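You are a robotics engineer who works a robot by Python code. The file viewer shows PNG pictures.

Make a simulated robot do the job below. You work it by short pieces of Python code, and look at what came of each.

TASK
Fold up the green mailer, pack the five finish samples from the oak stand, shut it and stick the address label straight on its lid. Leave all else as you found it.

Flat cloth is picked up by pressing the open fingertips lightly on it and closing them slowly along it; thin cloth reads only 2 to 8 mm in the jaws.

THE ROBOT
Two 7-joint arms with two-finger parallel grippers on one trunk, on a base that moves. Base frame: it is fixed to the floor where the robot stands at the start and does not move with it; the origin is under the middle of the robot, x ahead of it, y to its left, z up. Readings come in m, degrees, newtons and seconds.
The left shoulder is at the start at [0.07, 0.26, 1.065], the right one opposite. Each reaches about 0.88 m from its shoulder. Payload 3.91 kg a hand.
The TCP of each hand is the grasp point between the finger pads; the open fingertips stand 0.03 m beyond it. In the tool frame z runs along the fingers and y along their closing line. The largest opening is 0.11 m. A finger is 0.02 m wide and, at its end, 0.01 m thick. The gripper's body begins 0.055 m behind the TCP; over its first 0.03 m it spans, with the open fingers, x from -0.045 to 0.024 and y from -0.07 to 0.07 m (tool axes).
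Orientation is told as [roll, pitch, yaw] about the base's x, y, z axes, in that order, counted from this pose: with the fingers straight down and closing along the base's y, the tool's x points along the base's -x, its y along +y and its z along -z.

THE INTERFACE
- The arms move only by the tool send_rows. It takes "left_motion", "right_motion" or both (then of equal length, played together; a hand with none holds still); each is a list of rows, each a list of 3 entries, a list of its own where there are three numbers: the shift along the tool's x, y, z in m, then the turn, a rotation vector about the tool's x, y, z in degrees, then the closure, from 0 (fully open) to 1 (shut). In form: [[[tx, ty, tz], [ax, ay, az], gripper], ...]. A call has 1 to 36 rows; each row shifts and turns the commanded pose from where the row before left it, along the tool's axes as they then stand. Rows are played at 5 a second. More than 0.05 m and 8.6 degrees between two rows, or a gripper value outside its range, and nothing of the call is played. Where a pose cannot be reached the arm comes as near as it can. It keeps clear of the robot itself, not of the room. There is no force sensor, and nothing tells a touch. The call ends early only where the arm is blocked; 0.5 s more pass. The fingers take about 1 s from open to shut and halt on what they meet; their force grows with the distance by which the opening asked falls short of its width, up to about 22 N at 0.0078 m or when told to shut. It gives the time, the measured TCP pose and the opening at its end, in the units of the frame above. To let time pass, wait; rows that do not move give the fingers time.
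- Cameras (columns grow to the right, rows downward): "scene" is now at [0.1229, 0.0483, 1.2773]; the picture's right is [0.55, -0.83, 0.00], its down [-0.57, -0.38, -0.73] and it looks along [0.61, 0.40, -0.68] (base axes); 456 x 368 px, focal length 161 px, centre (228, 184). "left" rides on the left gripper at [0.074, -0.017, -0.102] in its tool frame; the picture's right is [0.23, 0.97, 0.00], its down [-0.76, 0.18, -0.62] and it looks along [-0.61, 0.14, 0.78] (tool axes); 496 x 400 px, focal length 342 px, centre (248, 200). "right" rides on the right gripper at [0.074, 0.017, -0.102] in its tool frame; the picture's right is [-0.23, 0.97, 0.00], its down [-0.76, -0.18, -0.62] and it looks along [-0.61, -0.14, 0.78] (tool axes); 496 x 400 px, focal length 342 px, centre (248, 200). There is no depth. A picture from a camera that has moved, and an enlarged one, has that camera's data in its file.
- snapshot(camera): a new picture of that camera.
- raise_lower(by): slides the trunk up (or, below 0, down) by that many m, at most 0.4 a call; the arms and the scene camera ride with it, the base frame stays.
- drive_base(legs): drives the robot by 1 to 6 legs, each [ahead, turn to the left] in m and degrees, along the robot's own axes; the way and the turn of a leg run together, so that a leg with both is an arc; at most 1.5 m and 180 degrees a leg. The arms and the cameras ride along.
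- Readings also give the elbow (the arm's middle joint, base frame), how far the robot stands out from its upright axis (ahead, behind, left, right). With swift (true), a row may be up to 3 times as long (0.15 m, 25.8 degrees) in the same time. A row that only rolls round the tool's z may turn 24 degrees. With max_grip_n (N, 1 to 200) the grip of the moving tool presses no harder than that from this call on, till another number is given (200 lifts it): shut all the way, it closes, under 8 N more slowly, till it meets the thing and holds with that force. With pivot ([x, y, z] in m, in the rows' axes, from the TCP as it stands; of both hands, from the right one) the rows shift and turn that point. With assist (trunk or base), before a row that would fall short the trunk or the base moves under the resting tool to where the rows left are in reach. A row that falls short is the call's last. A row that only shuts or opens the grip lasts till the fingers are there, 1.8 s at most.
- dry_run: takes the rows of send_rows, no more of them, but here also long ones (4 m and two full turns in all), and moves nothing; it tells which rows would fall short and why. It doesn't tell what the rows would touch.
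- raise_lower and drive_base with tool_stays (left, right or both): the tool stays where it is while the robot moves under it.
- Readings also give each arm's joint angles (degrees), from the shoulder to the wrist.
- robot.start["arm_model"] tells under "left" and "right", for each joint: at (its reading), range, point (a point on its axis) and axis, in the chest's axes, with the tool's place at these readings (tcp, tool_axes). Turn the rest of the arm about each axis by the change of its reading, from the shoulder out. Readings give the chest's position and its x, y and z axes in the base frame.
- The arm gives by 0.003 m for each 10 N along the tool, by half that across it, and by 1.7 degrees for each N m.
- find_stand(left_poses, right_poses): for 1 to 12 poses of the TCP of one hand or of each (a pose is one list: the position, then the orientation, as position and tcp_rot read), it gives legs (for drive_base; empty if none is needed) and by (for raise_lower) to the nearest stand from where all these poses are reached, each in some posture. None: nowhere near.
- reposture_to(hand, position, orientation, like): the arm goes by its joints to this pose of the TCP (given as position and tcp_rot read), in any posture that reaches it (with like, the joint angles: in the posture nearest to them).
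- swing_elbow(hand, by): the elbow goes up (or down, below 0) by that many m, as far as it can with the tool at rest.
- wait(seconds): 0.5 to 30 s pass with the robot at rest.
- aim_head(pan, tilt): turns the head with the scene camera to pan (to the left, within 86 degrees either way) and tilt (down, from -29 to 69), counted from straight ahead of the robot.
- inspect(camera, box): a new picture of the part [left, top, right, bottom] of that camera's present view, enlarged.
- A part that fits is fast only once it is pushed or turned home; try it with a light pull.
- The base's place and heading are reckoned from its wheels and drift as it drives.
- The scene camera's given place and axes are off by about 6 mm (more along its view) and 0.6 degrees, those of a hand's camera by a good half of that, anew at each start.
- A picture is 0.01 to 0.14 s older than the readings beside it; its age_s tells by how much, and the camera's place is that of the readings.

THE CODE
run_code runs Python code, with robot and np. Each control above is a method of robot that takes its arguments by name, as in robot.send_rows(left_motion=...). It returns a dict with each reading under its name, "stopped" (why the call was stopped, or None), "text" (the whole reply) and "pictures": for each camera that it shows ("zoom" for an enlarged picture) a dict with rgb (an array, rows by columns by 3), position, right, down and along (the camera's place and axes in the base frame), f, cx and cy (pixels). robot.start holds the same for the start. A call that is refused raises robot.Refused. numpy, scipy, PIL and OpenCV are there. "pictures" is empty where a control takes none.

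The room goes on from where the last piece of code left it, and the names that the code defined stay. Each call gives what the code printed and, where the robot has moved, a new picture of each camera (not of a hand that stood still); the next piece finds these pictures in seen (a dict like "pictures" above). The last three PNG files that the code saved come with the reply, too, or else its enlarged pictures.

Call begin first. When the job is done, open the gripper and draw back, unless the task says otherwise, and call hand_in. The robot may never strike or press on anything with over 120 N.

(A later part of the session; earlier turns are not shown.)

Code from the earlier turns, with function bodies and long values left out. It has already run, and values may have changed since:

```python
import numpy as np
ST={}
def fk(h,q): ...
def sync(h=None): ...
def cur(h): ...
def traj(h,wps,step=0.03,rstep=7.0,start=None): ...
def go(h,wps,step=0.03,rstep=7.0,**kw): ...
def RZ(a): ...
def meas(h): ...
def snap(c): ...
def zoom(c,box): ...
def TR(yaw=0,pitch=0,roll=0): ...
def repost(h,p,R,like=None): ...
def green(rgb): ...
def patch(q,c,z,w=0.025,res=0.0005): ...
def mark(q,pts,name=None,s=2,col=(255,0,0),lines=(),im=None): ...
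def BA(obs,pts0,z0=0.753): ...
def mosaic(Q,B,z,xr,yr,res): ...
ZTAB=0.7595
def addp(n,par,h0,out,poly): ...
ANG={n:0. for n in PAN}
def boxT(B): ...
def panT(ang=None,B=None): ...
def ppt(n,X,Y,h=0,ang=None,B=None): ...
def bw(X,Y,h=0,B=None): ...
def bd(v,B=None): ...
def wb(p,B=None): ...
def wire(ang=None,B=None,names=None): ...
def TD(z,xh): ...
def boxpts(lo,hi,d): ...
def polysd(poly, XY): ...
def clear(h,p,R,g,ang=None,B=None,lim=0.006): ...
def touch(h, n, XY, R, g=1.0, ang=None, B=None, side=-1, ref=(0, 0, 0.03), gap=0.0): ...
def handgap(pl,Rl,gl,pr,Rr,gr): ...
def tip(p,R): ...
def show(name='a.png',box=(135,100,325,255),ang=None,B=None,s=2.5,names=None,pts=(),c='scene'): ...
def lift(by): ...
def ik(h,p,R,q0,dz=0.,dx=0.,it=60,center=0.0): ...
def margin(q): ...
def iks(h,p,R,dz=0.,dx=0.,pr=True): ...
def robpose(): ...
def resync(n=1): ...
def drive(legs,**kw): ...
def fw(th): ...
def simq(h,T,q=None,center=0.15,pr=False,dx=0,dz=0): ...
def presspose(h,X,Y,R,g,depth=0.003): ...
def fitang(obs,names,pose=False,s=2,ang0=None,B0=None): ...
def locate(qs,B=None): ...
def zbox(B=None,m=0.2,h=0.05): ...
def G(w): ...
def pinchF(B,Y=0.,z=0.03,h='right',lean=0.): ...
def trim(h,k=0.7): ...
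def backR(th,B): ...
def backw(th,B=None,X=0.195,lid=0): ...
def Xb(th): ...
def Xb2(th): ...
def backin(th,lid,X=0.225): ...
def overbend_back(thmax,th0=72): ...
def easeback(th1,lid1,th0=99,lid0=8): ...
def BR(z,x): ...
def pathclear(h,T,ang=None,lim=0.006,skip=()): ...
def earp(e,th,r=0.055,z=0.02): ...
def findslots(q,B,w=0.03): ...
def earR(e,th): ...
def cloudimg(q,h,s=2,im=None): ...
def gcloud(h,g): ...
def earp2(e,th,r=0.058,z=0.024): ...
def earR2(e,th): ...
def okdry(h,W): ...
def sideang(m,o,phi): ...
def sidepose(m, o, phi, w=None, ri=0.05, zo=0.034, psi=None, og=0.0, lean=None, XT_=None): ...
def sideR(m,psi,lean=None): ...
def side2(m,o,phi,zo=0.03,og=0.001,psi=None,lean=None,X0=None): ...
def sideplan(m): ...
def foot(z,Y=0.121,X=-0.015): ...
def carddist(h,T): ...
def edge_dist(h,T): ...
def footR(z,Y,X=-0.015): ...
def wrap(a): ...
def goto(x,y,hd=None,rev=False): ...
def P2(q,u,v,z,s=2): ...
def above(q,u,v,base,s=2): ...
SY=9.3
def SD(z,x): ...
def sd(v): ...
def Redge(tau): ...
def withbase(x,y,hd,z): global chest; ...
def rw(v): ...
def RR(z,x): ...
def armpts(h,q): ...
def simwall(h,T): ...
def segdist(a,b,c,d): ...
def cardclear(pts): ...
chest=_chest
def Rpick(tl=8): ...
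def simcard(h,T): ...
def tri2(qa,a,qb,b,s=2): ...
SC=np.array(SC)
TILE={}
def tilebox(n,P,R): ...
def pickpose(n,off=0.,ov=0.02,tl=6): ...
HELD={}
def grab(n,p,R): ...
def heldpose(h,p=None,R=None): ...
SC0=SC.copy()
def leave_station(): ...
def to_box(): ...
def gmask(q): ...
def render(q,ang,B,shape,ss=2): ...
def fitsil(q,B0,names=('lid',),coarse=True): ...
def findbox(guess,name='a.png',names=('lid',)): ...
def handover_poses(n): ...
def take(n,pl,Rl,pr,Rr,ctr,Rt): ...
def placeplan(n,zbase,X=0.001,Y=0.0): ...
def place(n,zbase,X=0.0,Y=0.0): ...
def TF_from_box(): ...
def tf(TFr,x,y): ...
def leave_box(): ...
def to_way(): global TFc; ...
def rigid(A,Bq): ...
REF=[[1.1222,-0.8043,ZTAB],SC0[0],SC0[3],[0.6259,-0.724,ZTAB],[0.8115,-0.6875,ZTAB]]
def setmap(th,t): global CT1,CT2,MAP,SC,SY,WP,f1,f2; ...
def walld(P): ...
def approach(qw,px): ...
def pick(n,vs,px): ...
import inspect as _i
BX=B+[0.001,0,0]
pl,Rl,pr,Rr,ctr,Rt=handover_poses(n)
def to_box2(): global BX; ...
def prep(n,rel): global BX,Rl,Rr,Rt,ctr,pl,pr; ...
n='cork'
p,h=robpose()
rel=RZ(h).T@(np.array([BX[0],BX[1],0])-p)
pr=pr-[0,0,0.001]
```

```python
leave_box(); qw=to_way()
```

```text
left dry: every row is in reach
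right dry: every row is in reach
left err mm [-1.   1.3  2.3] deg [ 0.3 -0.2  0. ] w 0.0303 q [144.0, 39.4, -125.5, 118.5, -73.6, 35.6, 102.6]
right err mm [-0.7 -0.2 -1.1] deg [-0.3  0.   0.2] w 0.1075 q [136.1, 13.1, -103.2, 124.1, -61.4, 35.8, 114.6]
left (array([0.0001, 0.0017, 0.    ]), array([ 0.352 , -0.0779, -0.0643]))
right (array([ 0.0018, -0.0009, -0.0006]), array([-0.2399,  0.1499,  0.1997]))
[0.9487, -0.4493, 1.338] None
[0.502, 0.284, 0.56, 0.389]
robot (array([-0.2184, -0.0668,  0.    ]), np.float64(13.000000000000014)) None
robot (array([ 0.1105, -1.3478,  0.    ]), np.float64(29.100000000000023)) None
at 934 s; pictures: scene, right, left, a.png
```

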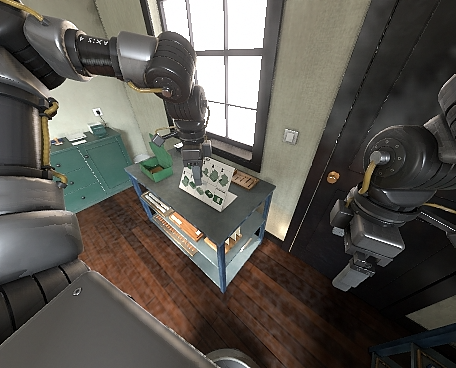

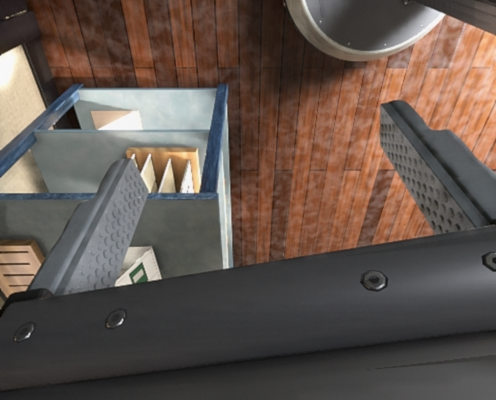

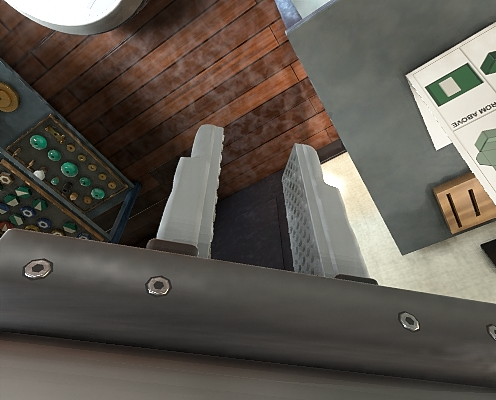

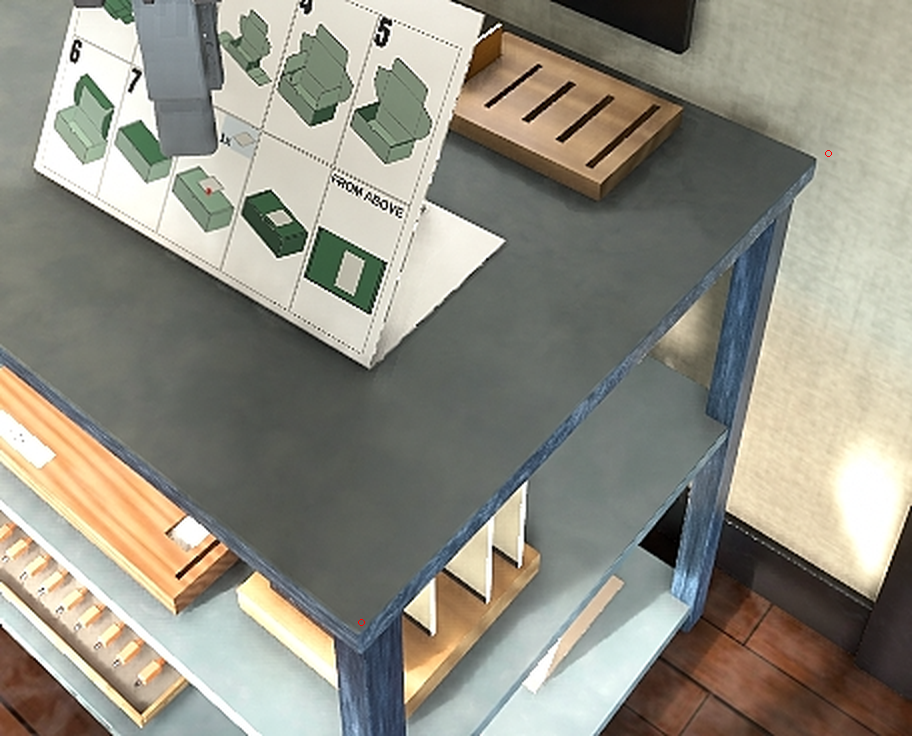

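```python
px=[(817,159),(600,183),(684,107),(370,370),(507,241)]
pts=[P2(qw,*uv,r[2]) for uv,r in zip(px,REF)]; th,t=rigid(REF,pts)
S_=RZ(th)@np.array([0.58,-1.218,0])+t; p,h=robpose(); c=P2(qw,357,635,ZTAB); c[2]=0; cb=pts[0].copy(); cb[2]=0
d=(S_-p)/np.linalg.norm(S_-p); print(S_,p,h,c,'corner dist from path',np.cross(d,c-p)[2], 'S to side edge',np.cross((cb-c)/np.linalg.norm(cb-c),S_-c)[2])
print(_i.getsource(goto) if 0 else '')
```

```text
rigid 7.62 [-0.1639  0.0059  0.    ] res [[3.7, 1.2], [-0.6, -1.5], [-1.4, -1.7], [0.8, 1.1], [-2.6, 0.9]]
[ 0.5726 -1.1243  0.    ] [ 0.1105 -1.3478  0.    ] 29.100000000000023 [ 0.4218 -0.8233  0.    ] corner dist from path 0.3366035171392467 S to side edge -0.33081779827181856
at 934 s; pictures: none, as the robot has not moved
```

```python
vs=approach(qw,px)
```

```text
rigid 7.62 [-0.1639  0.0059  0.    ] res [[3.7, 1.2], [-0.6, -1.5], [-1.4, -1.7], [0.8, 1.1], [-2.6, 0.9]]
target [ 0.5726 -1.1243  0.    ] 37.924908934754626
robot (array([ 0.4646, -1.17  ,  0.    ]), np.float64(26.400000000000006)) None
robot (array([ 0.5729, -1.127 ,  0.    ]), np.float64(37.900000000000006)) None
left (array([ 0.0021, -0.0002,  0.0012]), array([0., 0., 0.]))
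right (array([0.0005, 0.0004, 0.0002]), array([-0. , -0. , -0.1]))
[1.8381, 0.5001, 1.2887] None
(np.float64(0.176), np.float64(0.088), 12, array([ 109.,   39., -127.,   92.,  -64.,   13.,  120.])) (0.153, 12, array([ 109.,   39., -127.,   92.,  -64.,   13.,  120.]), array([ 0.56, -0.52,  1.37])) (372, 'wrist', 'bulge') right arm 0.19129379971615199
left dry: every row is in reach
left err mm [ 1.2  0.3 -0.6] deg [0.  0.2 0.1] w 0.1093 q [108.2, 39.7, -124.7, 91.0, -65.4, 12.6, 119.3]
[ 1.4  0.7 -0.5]
at 948 s; pictures: scene, right, left, a.png
```

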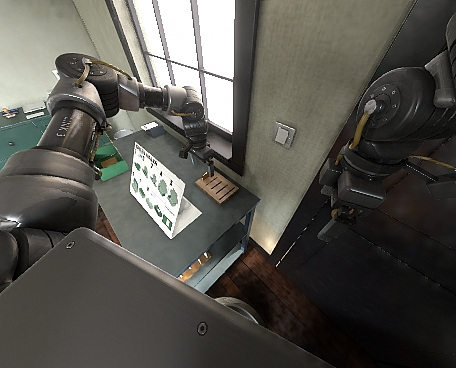

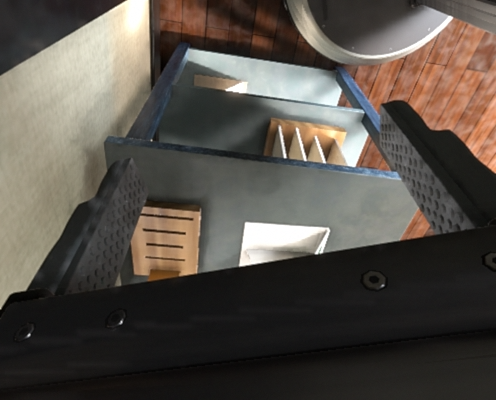

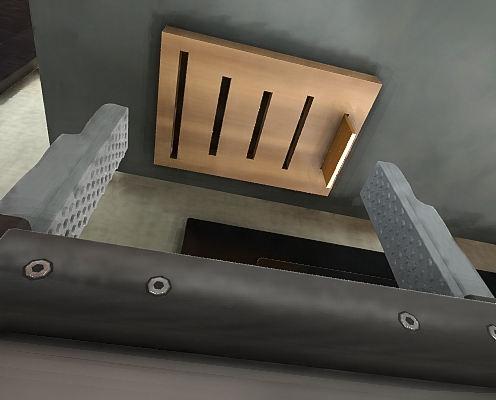

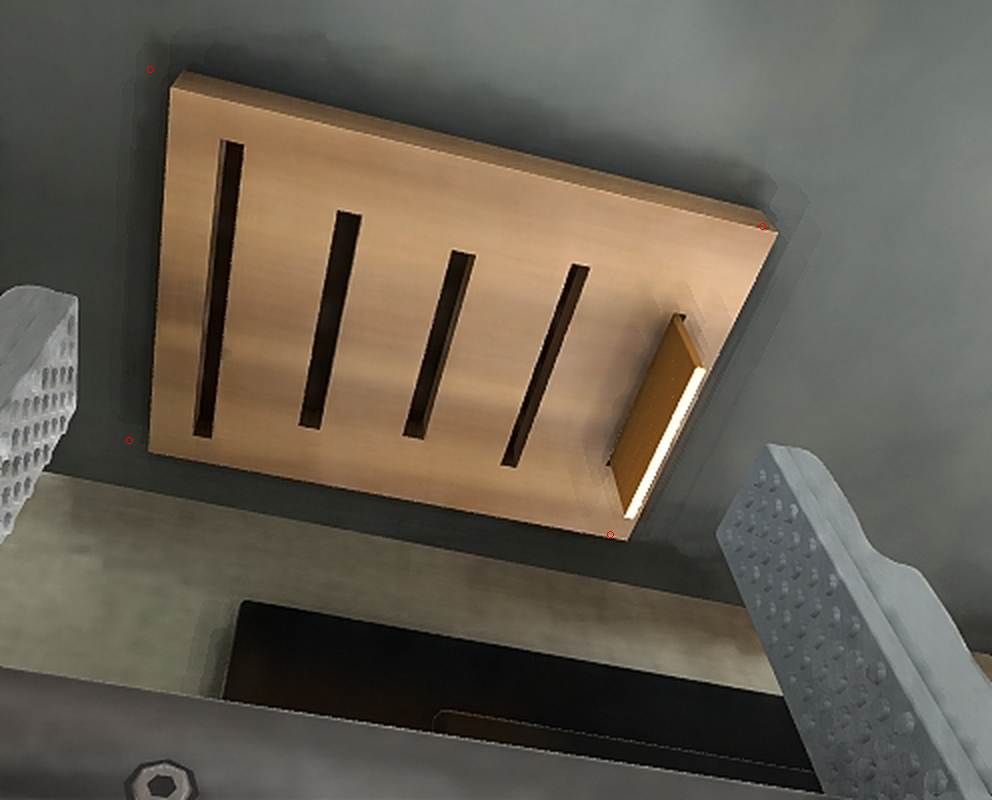

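```python
n='brass'; px=[(170,88),(778,232),(627,541),(149,451)]
setmap(*rigid(SC0,[P2(vs,*uv,0.7795) for uv in px]))
p,R=pickpose(n,0.0,0.017)
W=[(p+[0,0,0.07],R,G(0.03)),(p+[0,0,0.028],)]
print(simcard('left',traj('left',W+[(p,)])), simwall('left',traj('left',W+[(p,)]))); print(okdry('left',W+[(p,)]))
```

```text
rigid 8.33 [-0.1693  0.0011  0.    ] res [[-0.4, -0.1], [0.4, 0.3], [-0.5, -0.4], [0.5, 0.2]]
(np.float64(0.122), np.float64(0.068), 0, array([  76.,   18., -147.,   20.,  -33.,   45.,  108.])) (0.072, 0, array([  76.,   18., -147.,   20.,  -33.,   45.,  108.]), array([ 0.68, -0.59,  1.17]))
left dry: left hand would fall short: row 10 (row 10: joint 3 at its end (1 is at the shoulder); short by 0.019 m and 0.0 degrees; another posture of the arm reaches the last pose; with assist the robot looks for a place from which the rows are in reach)
False
at 948 s; pictures: scene
```

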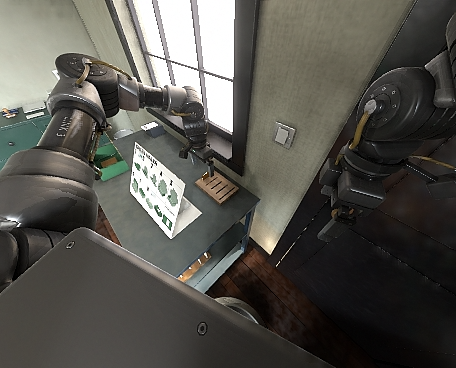

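```python
p0,R0,_=cur('left'); print(p0)
go('left',[(p0+[0,0,0.04],)]); lift(-0.04)
print(simcard('left',traj('left',W+[(p,)])), simwall('left',traj('left',W+[(p,)]))); print(okdry('left',W+[(p,)]))
```

```text
[ 0.7962 -0.4959  1.0196]
left err mm [-0.  -0.4  1.5] deg [ 0.4 -1.9 16.9] w 0.1093 q [112.4, 40.1, -123.2, 92.1, -69.4, 15.3, 119.2]
left (array([ 0.0007, -0.    ,  0.0014]), array([ 0.3795, -1.8715, 16.9001]))
right (array([0.0011, 0.0005, 0.0013]), array([ 1.1915,  1.4541, 16.8758]))
[1.8382, 0.5008, 1.2472] None
(np.float64(0.112), np.float64(0.068), 4, array([  78.,   17., -143.,   17.,  -43.,   46.,   99.])) (0.072, 4, array([  78.,   17., -143.,   17.,  -43.,   46.,   99.]), array([ 0.69, -0.59,  1.15]))
left dry: every row is in reach
True
at 950 s; pictures: scene, right
```

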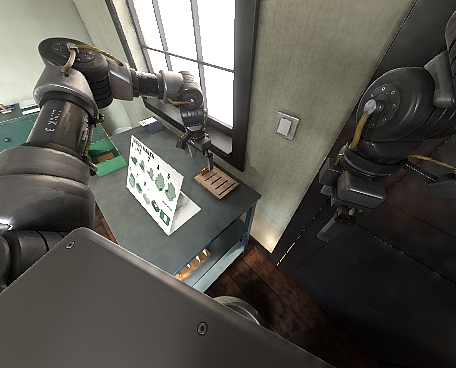

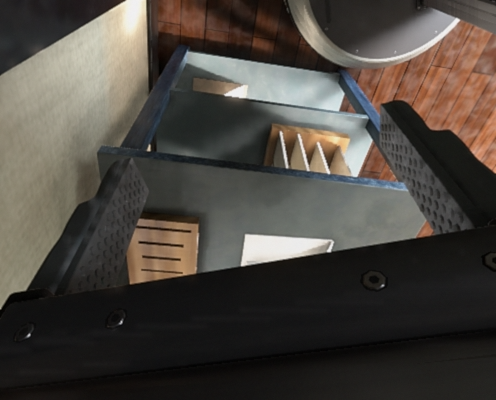

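```python
R0=np.diag([-1.,1.,-1.])
for h_ in('left','right'):
    print(h_, sync(h_) if 1 else None)
    pm,Rm=meas(h_); pf=fk(h_,ST[h_+'_joint angles']); print(np.round(Rm,3), np.round(pf[1],3), pm, pf[0]); print(cur(h_))
```

```text
left None
[[-0.956 -0.291  0.031]
 [-0.291  0.957  0.011]
 [-0.033  0.002 -0.999]] [[-0.956 -0.291  0.031]
 [-0.29   0.957  0.012]
 [-0.033  0.002 -0.999]] [ 0.7969 -0.4959  1.021 ] [ 0.7971 -0.4966  1.0203]
(array([ 0.7969, -0.4959,  1.021 ]), array([[-0.9563, -0.2908,  0.0312],
       [-0.2905,  0.9568,  0.0113],
       [-0.0332,  0.0017, -0.9994]]), 0.0)
right None
[[ 0.618 -0.786  0.002]
 [-0.786 -0.618 -0.003]
 [ 0.003  0.    -1.   ]] [[ 0.617 -0.787  0.002]
 [-0.787 -0.617 -0.002]
 [ 0.003 -0.001 -1.   ]] [ 0.9116 -0.9579  1.1874] [ 0.9118 -0.9583  1.1861]
(array([ 0.9116, -0.9579,  1.1874]), array([[ 0.6184, -0.7859,  0.0022],
       [-0.7859, -0.6184, -0.0027],
       [ 0.0035,  0.    , -1.    ]]), np.float64(0.0))
at 950 s; pictures: none, as the robot has not moved
```

```python
for tl in(6,10,14):
    p,R=pickpose(n,0.0,0.017,tl)
    W=[(p+[0,0,0.07],R,G(0.03)),(p+[0,0,0.028],)]
    print(tl,simcard('left',traj('left',W+[(p,)])), simwall('left',traj('left',W+[(p,)]))); print(okdry('left',W+[(p,)]))
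print(ST['left_joint angles'],ST['left_elbow'] if 'left_elbow' in ST else list(ST.keys()))
print(chest()[0],robpose(),p,SY)
```

```text
6 (np.float64(0.112), np.float64(0.069), 4, array([  78.,   17., -143.,   17.,  -43.,   46.,   99.])) (0.072, 4, array([  78.,   17., -143.,   17.,  -43.,   46.,   99.]), array([ 0.69, -0.59,  1.15]))
left dry: every row is in reach
True
10 (np.float64(0.123), np.float64(0.064), 18, array([  81.,   24., -128.,   29.,  -47.,   31.,   92.])) (0.083, 18, array([  81.,   24., -128.,   29.,  -47.,   31.,   92.]), array([ 0.66, -0.56,  1.17]))
left dry: every row is in reach
True
14 (np.float64(0.119), np.float64(0.059), 18, array([  82.,   30., -123.,   40.,  -44.,   22.,   94.])) (0.094, 18, array([  82.,   30., -123.,   40.,  -44.,   22.,   94.]), array([ 0.63, -0.54,  1.18]))
left dry: every row is in reach
True
[112.9, 39.6, -124.5, 91.9, -68.4, 15.8, 119.4] [1.253, 0.3558, 1.3519]
[ 0.5715 -1.1274  1.2472] (array([ 0.5729, -1.127 ,  0.    ]), np.float64(37.900000000000006)) [ 0.845  -0.3572  0.8323] 17.631223236941114
at 950 s; pictures: scene
```

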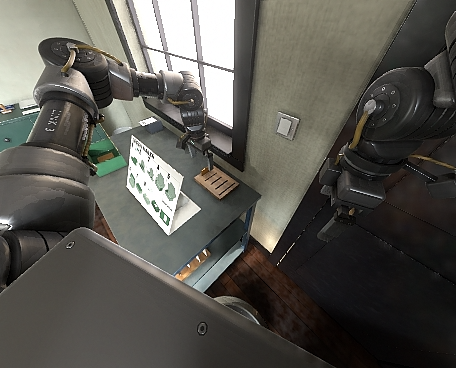

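```python
p,R=pickpose(n,0.0,0.016,10)
W=[(p+[0,0,0.07],R,G(0.03)),(p+[0,0,0.028],)]
go('left',W,step=0.02); print(trim('left')); go('left',[(p+[0,0,0.027],)])
v=snap('left'); mark(v,[],'a.png',2,lines=tilebox(n,TILE[n]['c'],RZ(SY)))
q=zoom('scene',[120,110,260,230]); mark(q,[],'b.png',2)
```

```text
left err mm [-1.2 -0.6 -3.8] deg [-0.3 -0.1 -0.2] w 0.0299 q [85.5, 27.0, -127.7, 36.9, -48.9, 27.9, 93.9]
[-1.3 -0.6 -3.5]
left err mm [-0.   0.5  0. ] deg [ 0.  0. -0.] w 0.0299 q [85.7, 26.8, -127.9, 36.5, -49.0, 28.3, 93.7]
at 953 s; pictures: scene, left, a.png, b.png
```

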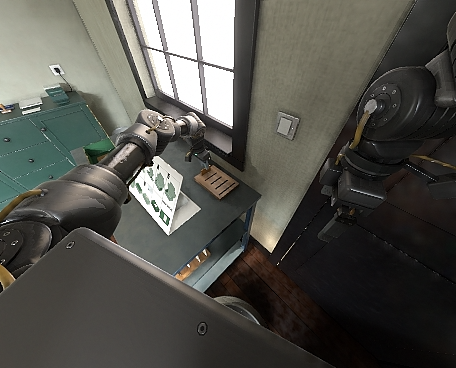

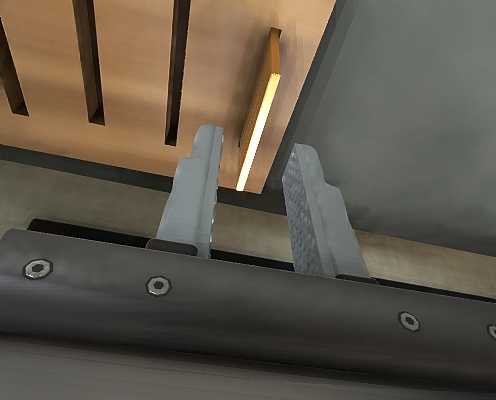

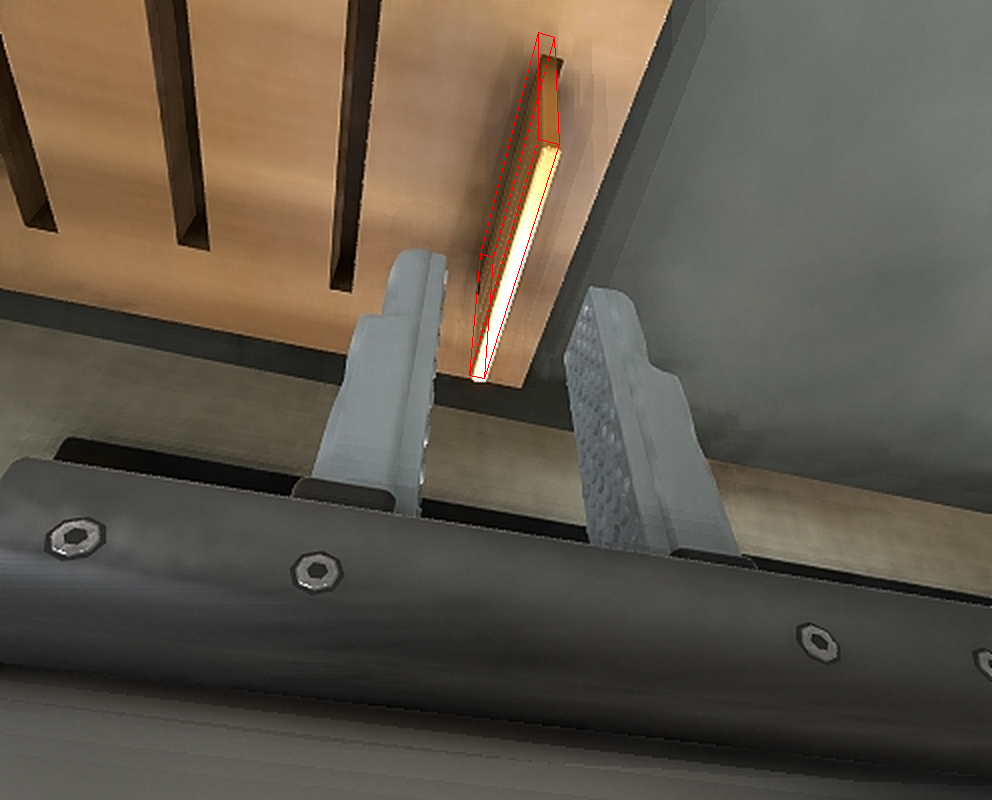

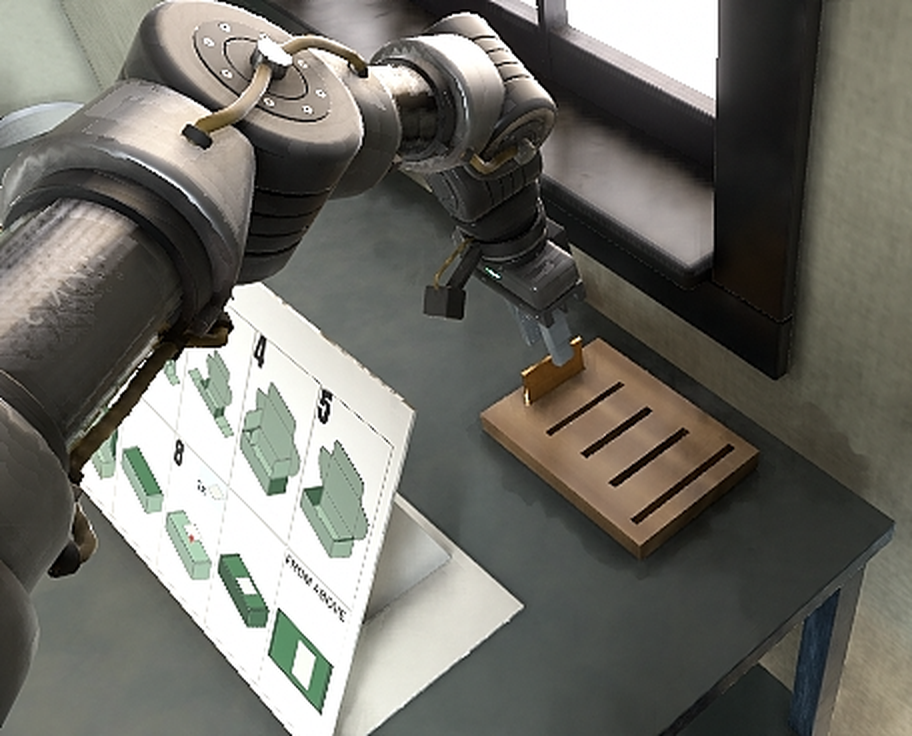

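```python
grab(n,p,R)
v=snap('left'); mark(v,SC,'b.png',2,lines=tilebox(*heldpose('left')))
```

```text
left err mm [0.4 1.1 1.1] deg [ 0.3 -0.3  0. ] w 0.0038 q [82.0, 24.9, -128.3, 31.7, -46.6, 29.5, 93.4]
left err mm [ 2.3 -0.1  3.1] deg [ 0.1 -0.1 -0.3] w 0.0038 q [98.3, 30.6, -126.2, 46.7, -59.2, 26.5, 93.2]
at 960 s; pictures: scene, left, b.png
```

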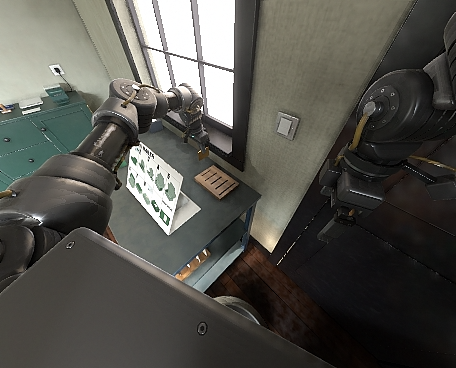

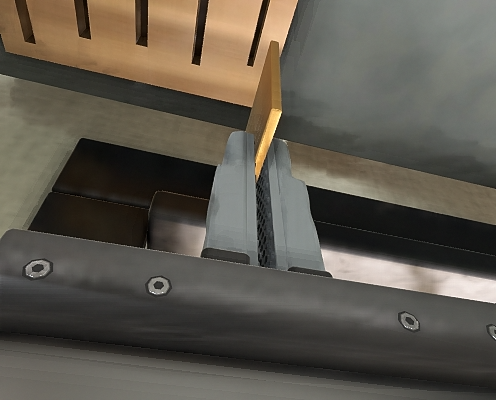

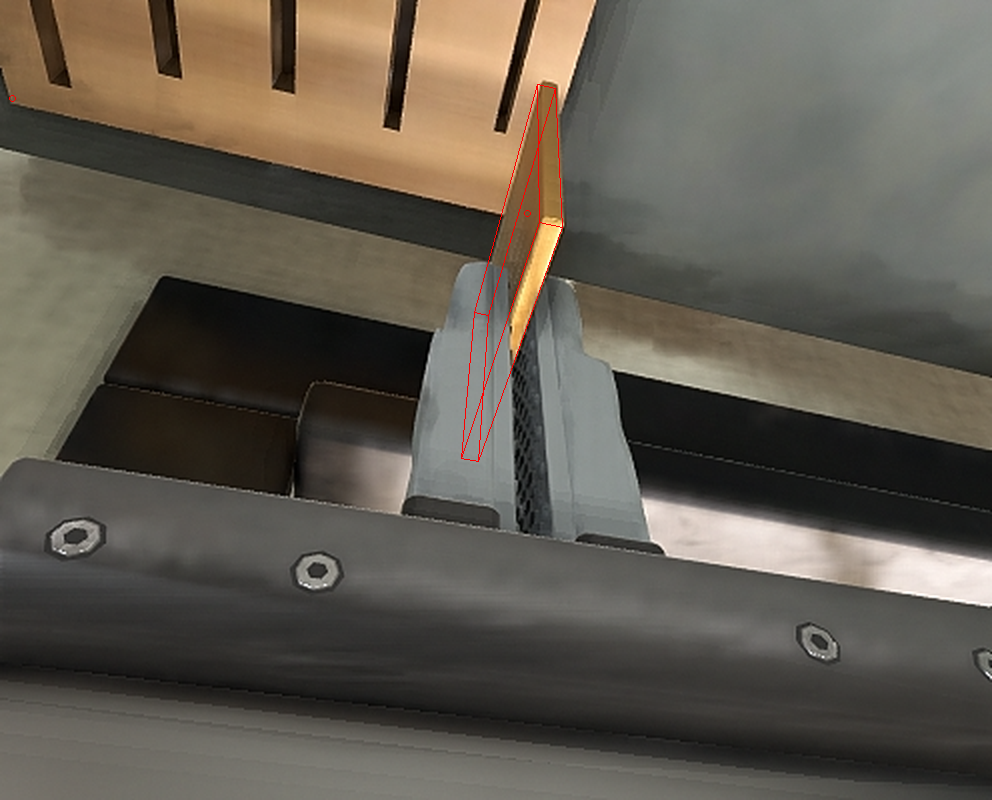

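```python
lift(0.04); print(BX); leave_station(); rel=to_box2(); print(ST['left_gripper_width'])
```

```text
left (array([0.0018, 0.0012, 0.002 ]), array([-0.    ,  0.    , -0.1312]))
right (array([ 0.0008,  0.0004, -0.0029]), array([-0.0619,  0.0785,  0.0997]))
[1.8364, 0.5005, 1.287] None
[ 0.3528  0.0803 12.6582]
leave (np.float64(0.234), np.float64(0.131), 2, array([ 139.,   41., -117.,  118.,  -80.,   35.,  103.])) (0.088, 2, array([ 139.,   41., -117.,  118.,  -80.,   35.,  103.]), array([ 0.49, -0.57,  1.51])) (271, 'wrist', 'wrist')
left dry: every row is in reach
left err mm [ 3.8 -1.7  2.2] deg [0.3 0.2 0. ] w 0.0038 q [143.3, 38.2, -124.5, 118.2, -73.4, 35.9, 103.5]
left (array([0.0017, 0.0003, 0.0011]), array([0.2014, 0.2438, 0.036 ]))
right (array([ 0.0004,  0.0005, -0.0013]), array([0. , 0. , 0.1]))
[1.8358, 0.5006, 1.3349] None
[0.503, 0.284, 0.554, 0.389]
robot (array([ 0.0834, -1.3847,  0.    ]), np.float64(28.400000000000006)) None
robot (array([-0.2321, -0.0614,  0.    ]), np.float64(15.800000000000011)) None
right err mm [ 2.1 -1.8  1.2] deg [0.1 0.1 0.2] w 0.1075 q [140.9, 42.6, -114.5, 136.7, -71.5, 33.4, 91.2]
fit [ 0.3064  0.0975 14.3725] {'lid': np.float64(2.2284877423675793)} mismatch 0.136
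rel [0.5614 0.0063 0.    ] -1.4275156970117884
0.0038
at 990 s; pictures: scene, right, left, a.png
```

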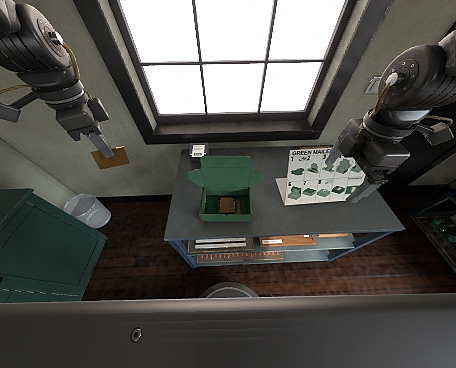

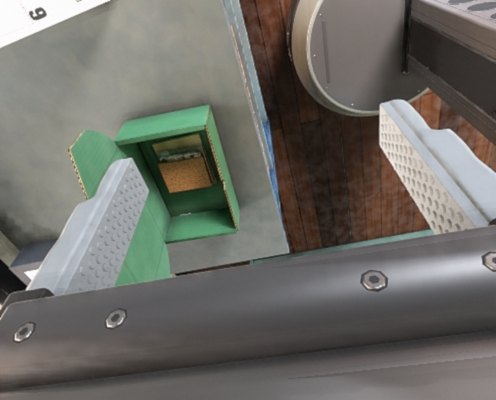

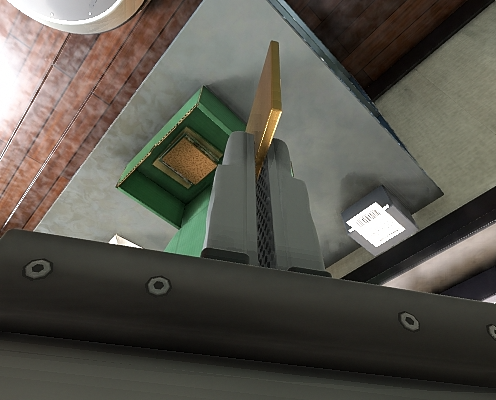

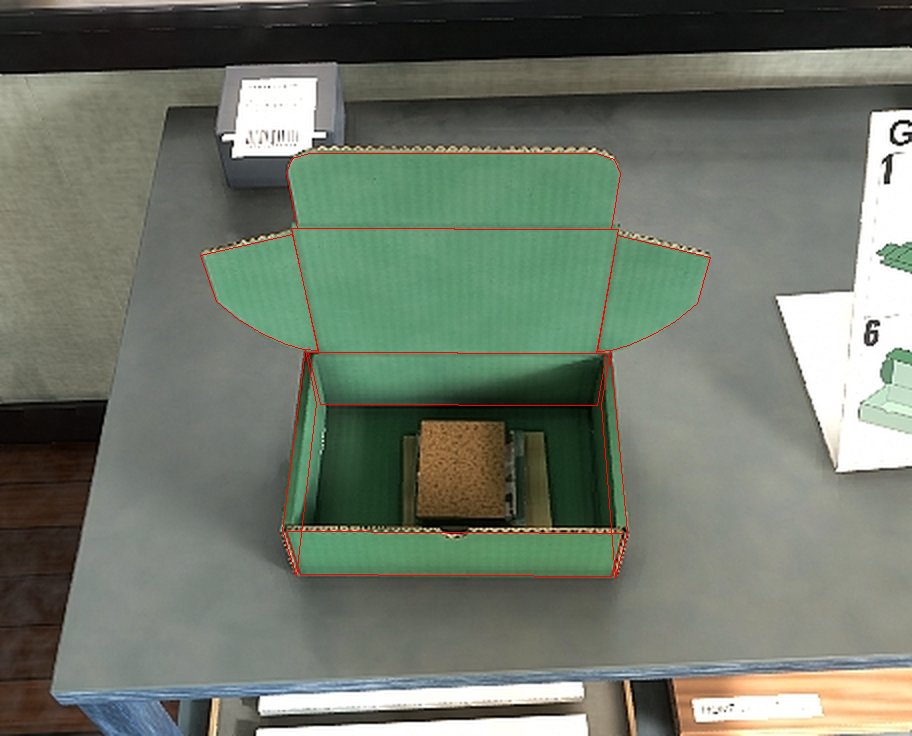

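```python
prep(n,rel)
```

```text
robot (array([-0.2038, -0.0505,  0.    ]), np.float64(15.700000000000017)) None
left (array([-0.0025, -0.0003,  0.0009]), array([ 0.0728, -0.0686, -0.0007]))
right (array([-0.002 , -0.0007,  0.0022]), array([ 0.0276, -0.0961,  0.0003]))
[0.9585, -0.4902, 1.21] None
fit [ 0.3071  0.0964 14.2495] {'lid': np.float64(2.3527763148806833)} mismatch 0.156
((44, 'f+', 'f-'), (24, 'f+', 'f-'))
left dry: every row is in reach
right dry: every row is in reach
left err mm [-1.2 -0.3  0.2] deg [-0.1 -0.   0.3] w 0.0038 q [69.9, 43.8, -110.5, 102.7, 10.9, 41.9, -29.2]
[-0.6 -0.4  0.5]
left err mm [-1.7 -0.3  0.2] deg [ 0.1 -0.1  0.1] w 0.0038 q [69.9, 43.9, -110.5, 102.7, 10.9, 41.8, -29.2]
right err mm [-2.1  1.4  0.1] deg [-0.2 -0.1  0.2] w 0.1075 q [117.3, -6.8, -110.1, 102.2, -61.6, 21.6, 110.9]
[-2.3  1.4  0.3]
right err mm [-0.8 -1.6  0.8] deg [ 0. -0.  0.] w 0.1075 q [116.1, -6.9, -111.8, 102.6, -60.2, 19.9, 111.1]
at 1004 s; pictures: scene, right, left, a.png
```

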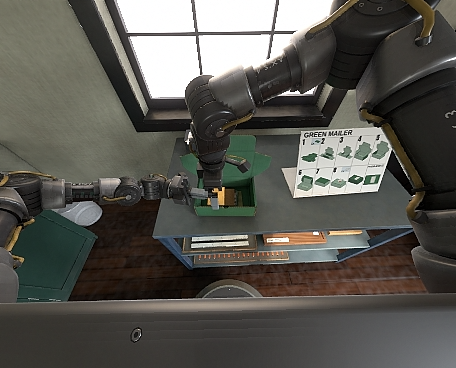

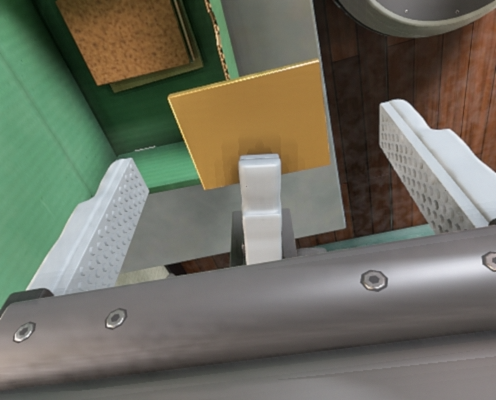

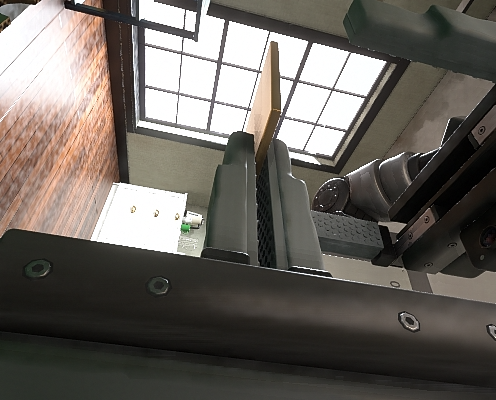

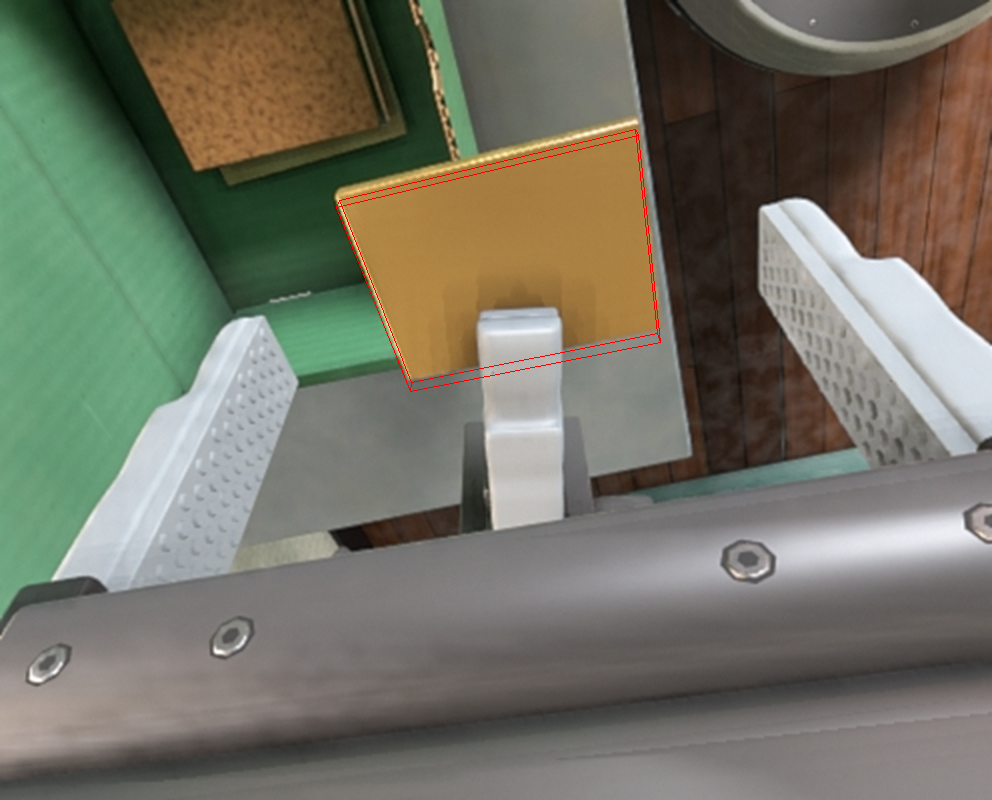

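```python
pr=pr-[0,0,0.002]+bd([0,-0.001,0])
take(n,pl,Rl,pr,Rr,ctr,Rt)
mark(snap('right'),[],'c.png',2,lines=tilebox(*heldpose('right')))
```

```text
right err mm [-0.9  0.6  0.8] deg [-0.1  0.1  0.1] w 0.0695 q [112.8, -7.6, -113.5, 102.0, -59.7, 17.0, 110.7]
at 1011 s; pictures: scene, right, left, c.png
```

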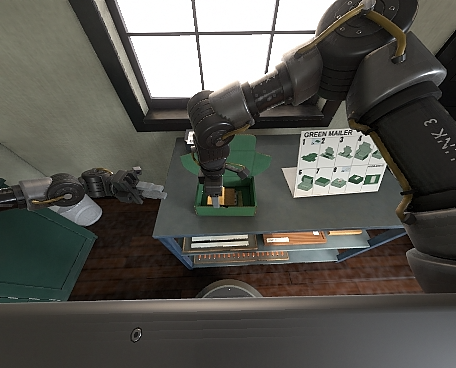

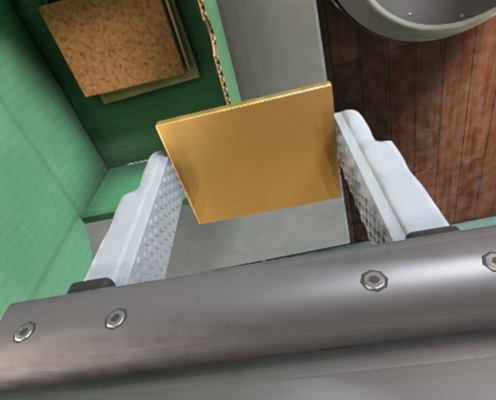

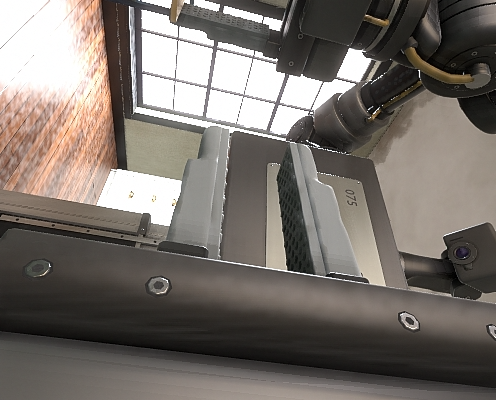

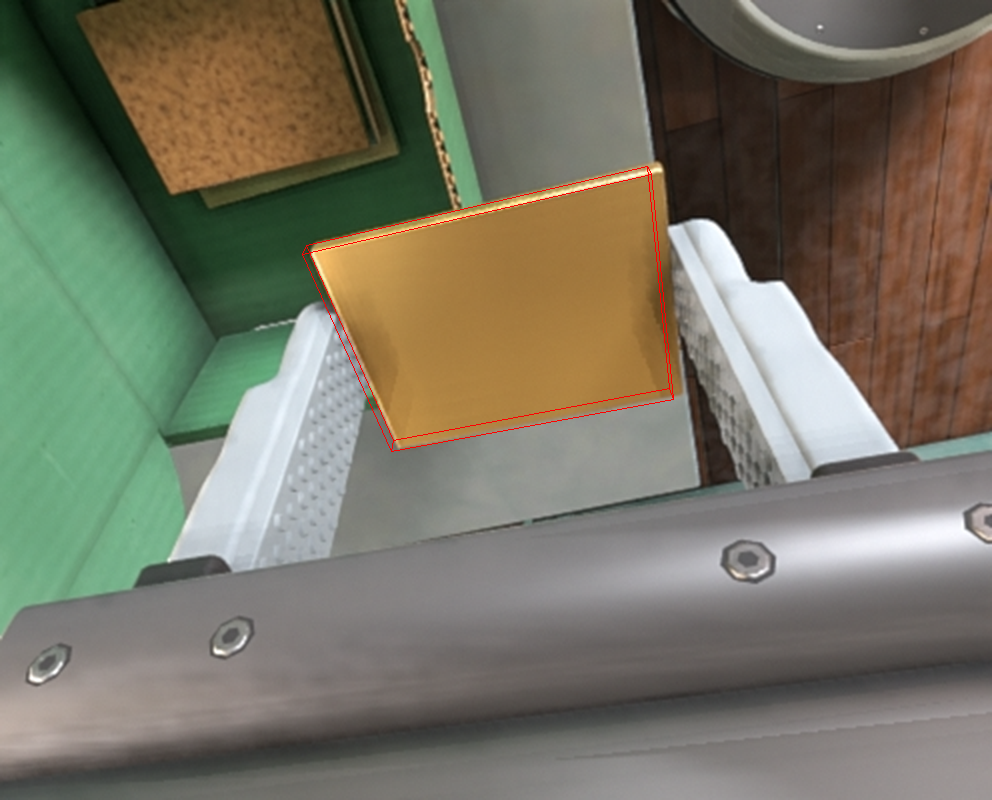

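```python
place(n,0.0292,X=0.001,Y=-0.005); HELD.pop('left',None)
```

```text
right dry: every row is in reach
[1.6 0.7 0.8]
[-0.5  0.1  0.2]
right err mm [-0.8 -0.4  0.5] deg [ 0. -0. -0.] w 0.0695 q [92.3, -7.1, -124.6, 74.5, -56.4, 11.0, 86.0]
right err mm [-1.2 -3.  -0.4] deg [-0.2  0.   0.3] w 0.1097 q [140.3, 42.5, -114.2, 137.8, -70.9, 32.7, 92.7]
at 1025 s; pictures: scene, right, a.png, b.png
```

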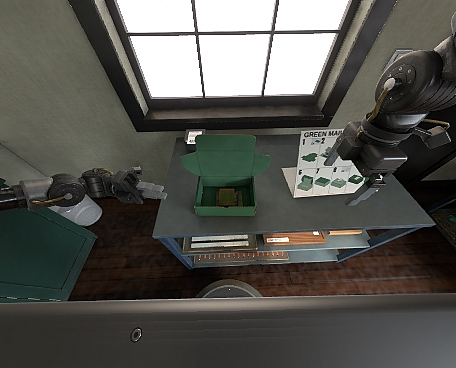

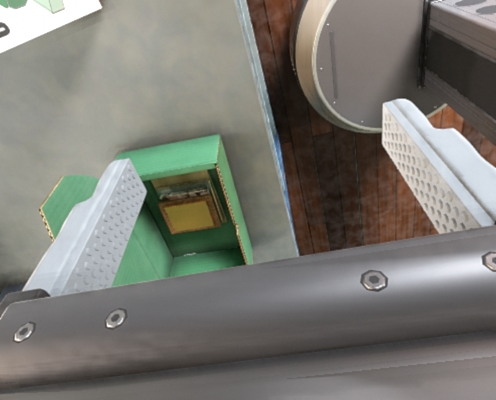

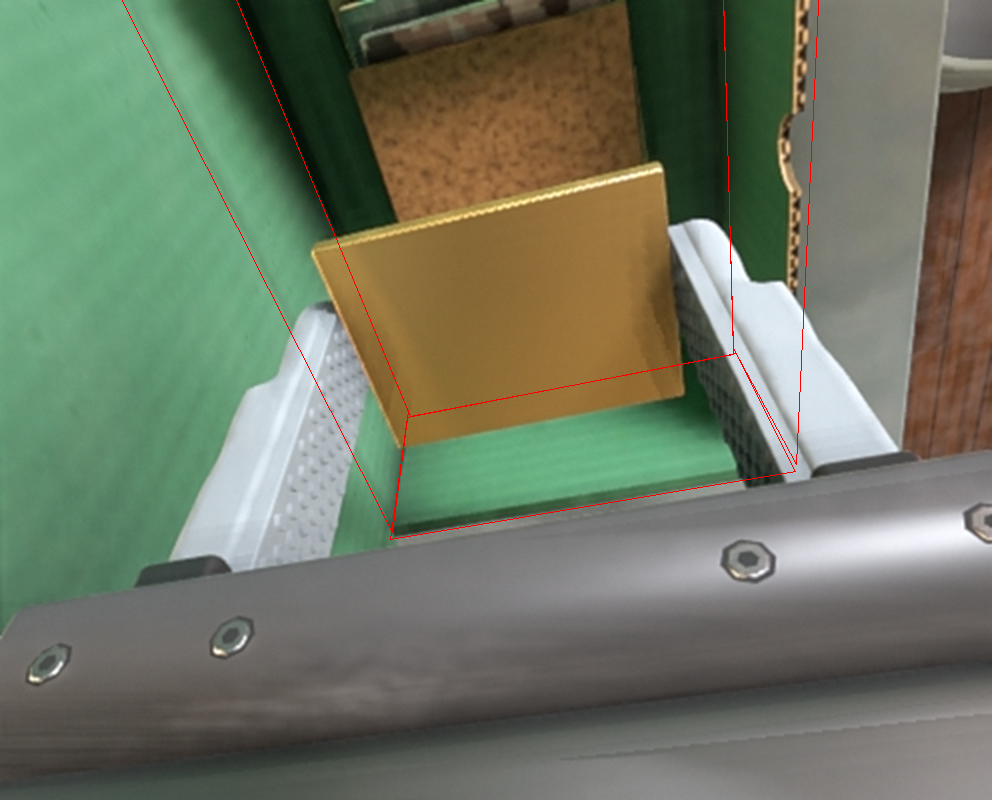

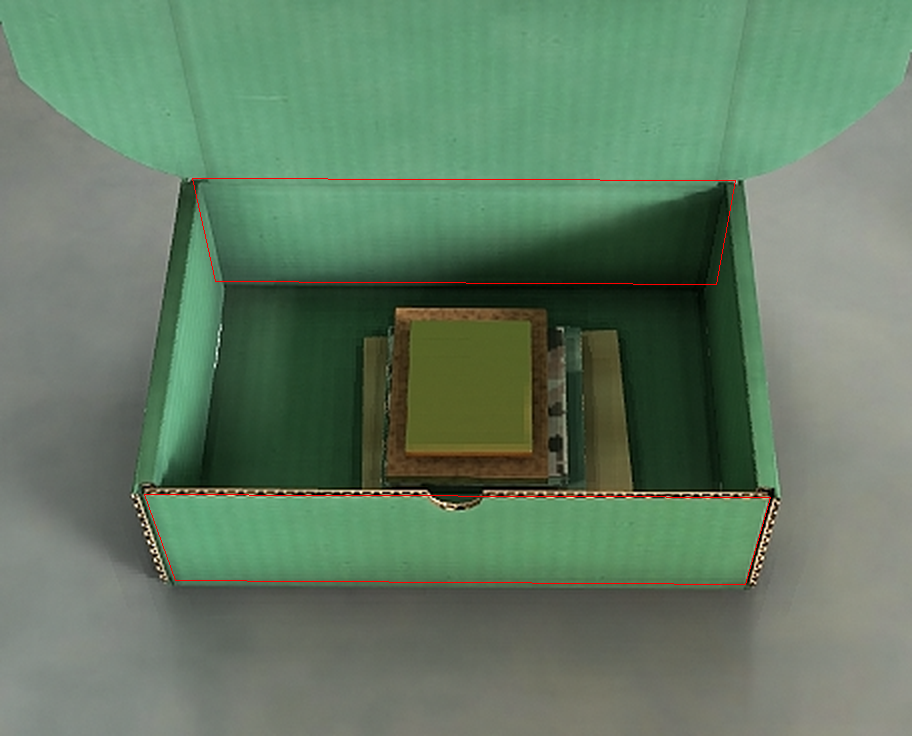

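```python
import types
fs=[k for k,v in globals().items() if isinstance(v,types.FunctionType)]
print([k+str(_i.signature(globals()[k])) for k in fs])
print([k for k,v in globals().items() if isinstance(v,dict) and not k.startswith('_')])
print(ANG)
for k in('PAN','PANELS','PN','P'):
    if k in globals() and isinstance(globals()[k],dict): print(k,{n_:globals()[k][n_] for n_ in('B','lid','tuck','wL','F')})
go('right',[(rw([0.37,-0.36,-0.02]),)],quiet=True)
q=zoom('scene',[285,150,361,205]); mark(q,[],'a.png',2)
```

```text
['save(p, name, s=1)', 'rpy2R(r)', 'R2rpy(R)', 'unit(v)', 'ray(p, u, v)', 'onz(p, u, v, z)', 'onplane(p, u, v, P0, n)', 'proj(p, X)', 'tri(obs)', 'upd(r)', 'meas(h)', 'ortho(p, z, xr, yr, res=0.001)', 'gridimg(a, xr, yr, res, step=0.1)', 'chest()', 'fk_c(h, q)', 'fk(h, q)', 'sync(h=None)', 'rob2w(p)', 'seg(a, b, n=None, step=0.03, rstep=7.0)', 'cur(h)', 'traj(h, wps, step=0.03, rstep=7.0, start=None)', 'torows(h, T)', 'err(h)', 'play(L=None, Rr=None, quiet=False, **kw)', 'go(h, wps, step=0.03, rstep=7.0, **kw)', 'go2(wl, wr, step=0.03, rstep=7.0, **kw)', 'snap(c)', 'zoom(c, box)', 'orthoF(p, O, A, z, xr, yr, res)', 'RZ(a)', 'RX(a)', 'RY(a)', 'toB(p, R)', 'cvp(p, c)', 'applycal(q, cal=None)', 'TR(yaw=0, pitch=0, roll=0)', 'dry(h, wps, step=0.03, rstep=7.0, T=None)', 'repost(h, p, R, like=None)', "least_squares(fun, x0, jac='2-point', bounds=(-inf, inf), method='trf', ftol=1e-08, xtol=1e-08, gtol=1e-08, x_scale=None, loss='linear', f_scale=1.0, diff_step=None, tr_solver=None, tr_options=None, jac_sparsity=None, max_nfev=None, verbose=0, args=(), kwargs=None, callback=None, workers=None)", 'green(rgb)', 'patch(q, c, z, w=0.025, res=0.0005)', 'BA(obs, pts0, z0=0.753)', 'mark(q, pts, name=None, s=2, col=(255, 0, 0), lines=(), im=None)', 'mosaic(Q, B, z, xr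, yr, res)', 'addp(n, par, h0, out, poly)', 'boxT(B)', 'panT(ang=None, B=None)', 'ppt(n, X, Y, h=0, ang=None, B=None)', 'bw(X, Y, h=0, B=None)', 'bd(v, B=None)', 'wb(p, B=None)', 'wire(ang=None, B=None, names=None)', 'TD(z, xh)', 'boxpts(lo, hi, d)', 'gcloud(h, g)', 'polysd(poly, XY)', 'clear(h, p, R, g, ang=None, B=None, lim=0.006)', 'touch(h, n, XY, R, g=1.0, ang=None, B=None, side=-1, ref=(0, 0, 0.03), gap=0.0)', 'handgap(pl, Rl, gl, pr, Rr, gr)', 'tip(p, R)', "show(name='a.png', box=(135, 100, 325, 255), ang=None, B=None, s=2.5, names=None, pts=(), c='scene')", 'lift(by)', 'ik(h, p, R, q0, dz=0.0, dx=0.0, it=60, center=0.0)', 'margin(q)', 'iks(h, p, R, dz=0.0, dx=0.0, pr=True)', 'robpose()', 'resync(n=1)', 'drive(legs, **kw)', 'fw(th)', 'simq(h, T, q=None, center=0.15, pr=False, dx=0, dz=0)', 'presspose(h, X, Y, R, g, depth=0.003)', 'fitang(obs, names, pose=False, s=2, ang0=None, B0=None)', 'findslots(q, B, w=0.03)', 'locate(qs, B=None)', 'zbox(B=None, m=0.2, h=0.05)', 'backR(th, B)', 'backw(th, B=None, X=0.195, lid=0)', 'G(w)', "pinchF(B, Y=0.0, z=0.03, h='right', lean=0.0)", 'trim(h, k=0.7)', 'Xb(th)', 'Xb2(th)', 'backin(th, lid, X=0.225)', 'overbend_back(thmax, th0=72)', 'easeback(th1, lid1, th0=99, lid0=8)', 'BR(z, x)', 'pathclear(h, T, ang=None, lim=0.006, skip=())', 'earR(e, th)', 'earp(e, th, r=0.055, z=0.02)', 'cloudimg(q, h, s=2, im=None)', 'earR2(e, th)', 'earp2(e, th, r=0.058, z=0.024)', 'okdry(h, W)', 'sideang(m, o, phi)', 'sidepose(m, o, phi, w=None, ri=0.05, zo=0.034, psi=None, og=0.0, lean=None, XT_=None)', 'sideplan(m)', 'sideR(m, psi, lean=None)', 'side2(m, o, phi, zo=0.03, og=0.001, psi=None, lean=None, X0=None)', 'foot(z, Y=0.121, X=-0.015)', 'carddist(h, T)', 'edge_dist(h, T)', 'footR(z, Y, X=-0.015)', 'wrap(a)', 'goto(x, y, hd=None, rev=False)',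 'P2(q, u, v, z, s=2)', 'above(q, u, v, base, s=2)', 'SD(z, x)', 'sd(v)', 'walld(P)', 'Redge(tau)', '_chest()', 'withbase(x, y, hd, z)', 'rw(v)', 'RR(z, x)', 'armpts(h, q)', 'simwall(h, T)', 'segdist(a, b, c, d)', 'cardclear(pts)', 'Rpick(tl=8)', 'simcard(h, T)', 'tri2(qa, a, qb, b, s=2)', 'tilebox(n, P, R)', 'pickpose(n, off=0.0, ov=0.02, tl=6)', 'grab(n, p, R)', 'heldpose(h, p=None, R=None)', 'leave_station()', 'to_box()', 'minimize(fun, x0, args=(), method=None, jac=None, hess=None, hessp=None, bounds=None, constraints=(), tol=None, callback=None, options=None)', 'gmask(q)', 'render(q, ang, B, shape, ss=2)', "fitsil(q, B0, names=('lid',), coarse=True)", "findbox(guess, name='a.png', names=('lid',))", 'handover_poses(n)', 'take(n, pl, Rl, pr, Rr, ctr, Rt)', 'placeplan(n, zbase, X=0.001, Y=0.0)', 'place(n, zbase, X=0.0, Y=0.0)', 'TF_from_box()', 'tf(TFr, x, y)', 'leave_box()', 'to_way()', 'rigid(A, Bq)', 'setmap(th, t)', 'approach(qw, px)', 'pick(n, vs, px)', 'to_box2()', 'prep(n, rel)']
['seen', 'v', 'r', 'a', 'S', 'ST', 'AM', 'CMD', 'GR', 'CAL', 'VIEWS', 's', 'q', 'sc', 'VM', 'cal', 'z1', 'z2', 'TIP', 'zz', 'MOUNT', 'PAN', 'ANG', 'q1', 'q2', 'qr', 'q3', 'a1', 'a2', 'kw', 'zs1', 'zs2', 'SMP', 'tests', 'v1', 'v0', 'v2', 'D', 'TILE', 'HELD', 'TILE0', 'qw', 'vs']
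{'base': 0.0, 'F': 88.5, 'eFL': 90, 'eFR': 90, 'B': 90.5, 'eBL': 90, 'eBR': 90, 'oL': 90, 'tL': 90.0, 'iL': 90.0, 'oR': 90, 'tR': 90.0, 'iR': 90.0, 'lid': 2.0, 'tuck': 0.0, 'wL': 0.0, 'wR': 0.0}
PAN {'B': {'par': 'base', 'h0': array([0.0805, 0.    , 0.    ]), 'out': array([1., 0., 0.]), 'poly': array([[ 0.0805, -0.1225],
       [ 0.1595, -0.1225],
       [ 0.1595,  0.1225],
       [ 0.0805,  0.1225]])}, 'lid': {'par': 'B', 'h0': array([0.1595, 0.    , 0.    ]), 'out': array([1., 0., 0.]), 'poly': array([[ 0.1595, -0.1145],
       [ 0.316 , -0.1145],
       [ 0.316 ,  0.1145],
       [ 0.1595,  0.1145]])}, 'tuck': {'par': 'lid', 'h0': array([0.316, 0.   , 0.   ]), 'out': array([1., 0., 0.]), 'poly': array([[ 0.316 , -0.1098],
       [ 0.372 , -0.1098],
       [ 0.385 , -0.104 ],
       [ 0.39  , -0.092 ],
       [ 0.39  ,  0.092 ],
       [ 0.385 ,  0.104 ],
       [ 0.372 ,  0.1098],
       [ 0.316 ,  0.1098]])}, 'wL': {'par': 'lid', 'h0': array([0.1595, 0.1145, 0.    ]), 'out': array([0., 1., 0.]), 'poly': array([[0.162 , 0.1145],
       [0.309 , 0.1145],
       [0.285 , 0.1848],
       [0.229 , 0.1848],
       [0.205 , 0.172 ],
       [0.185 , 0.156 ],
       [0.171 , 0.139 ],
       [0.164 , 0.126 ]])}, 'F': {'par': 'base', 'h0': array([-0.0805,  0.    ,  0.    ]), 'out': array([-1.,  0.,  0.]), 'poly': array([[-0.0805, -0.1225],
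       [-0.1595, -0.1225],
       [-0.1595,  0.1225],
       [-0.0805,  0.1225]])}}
at 1026 s; pictures: scene, right, a.png
```

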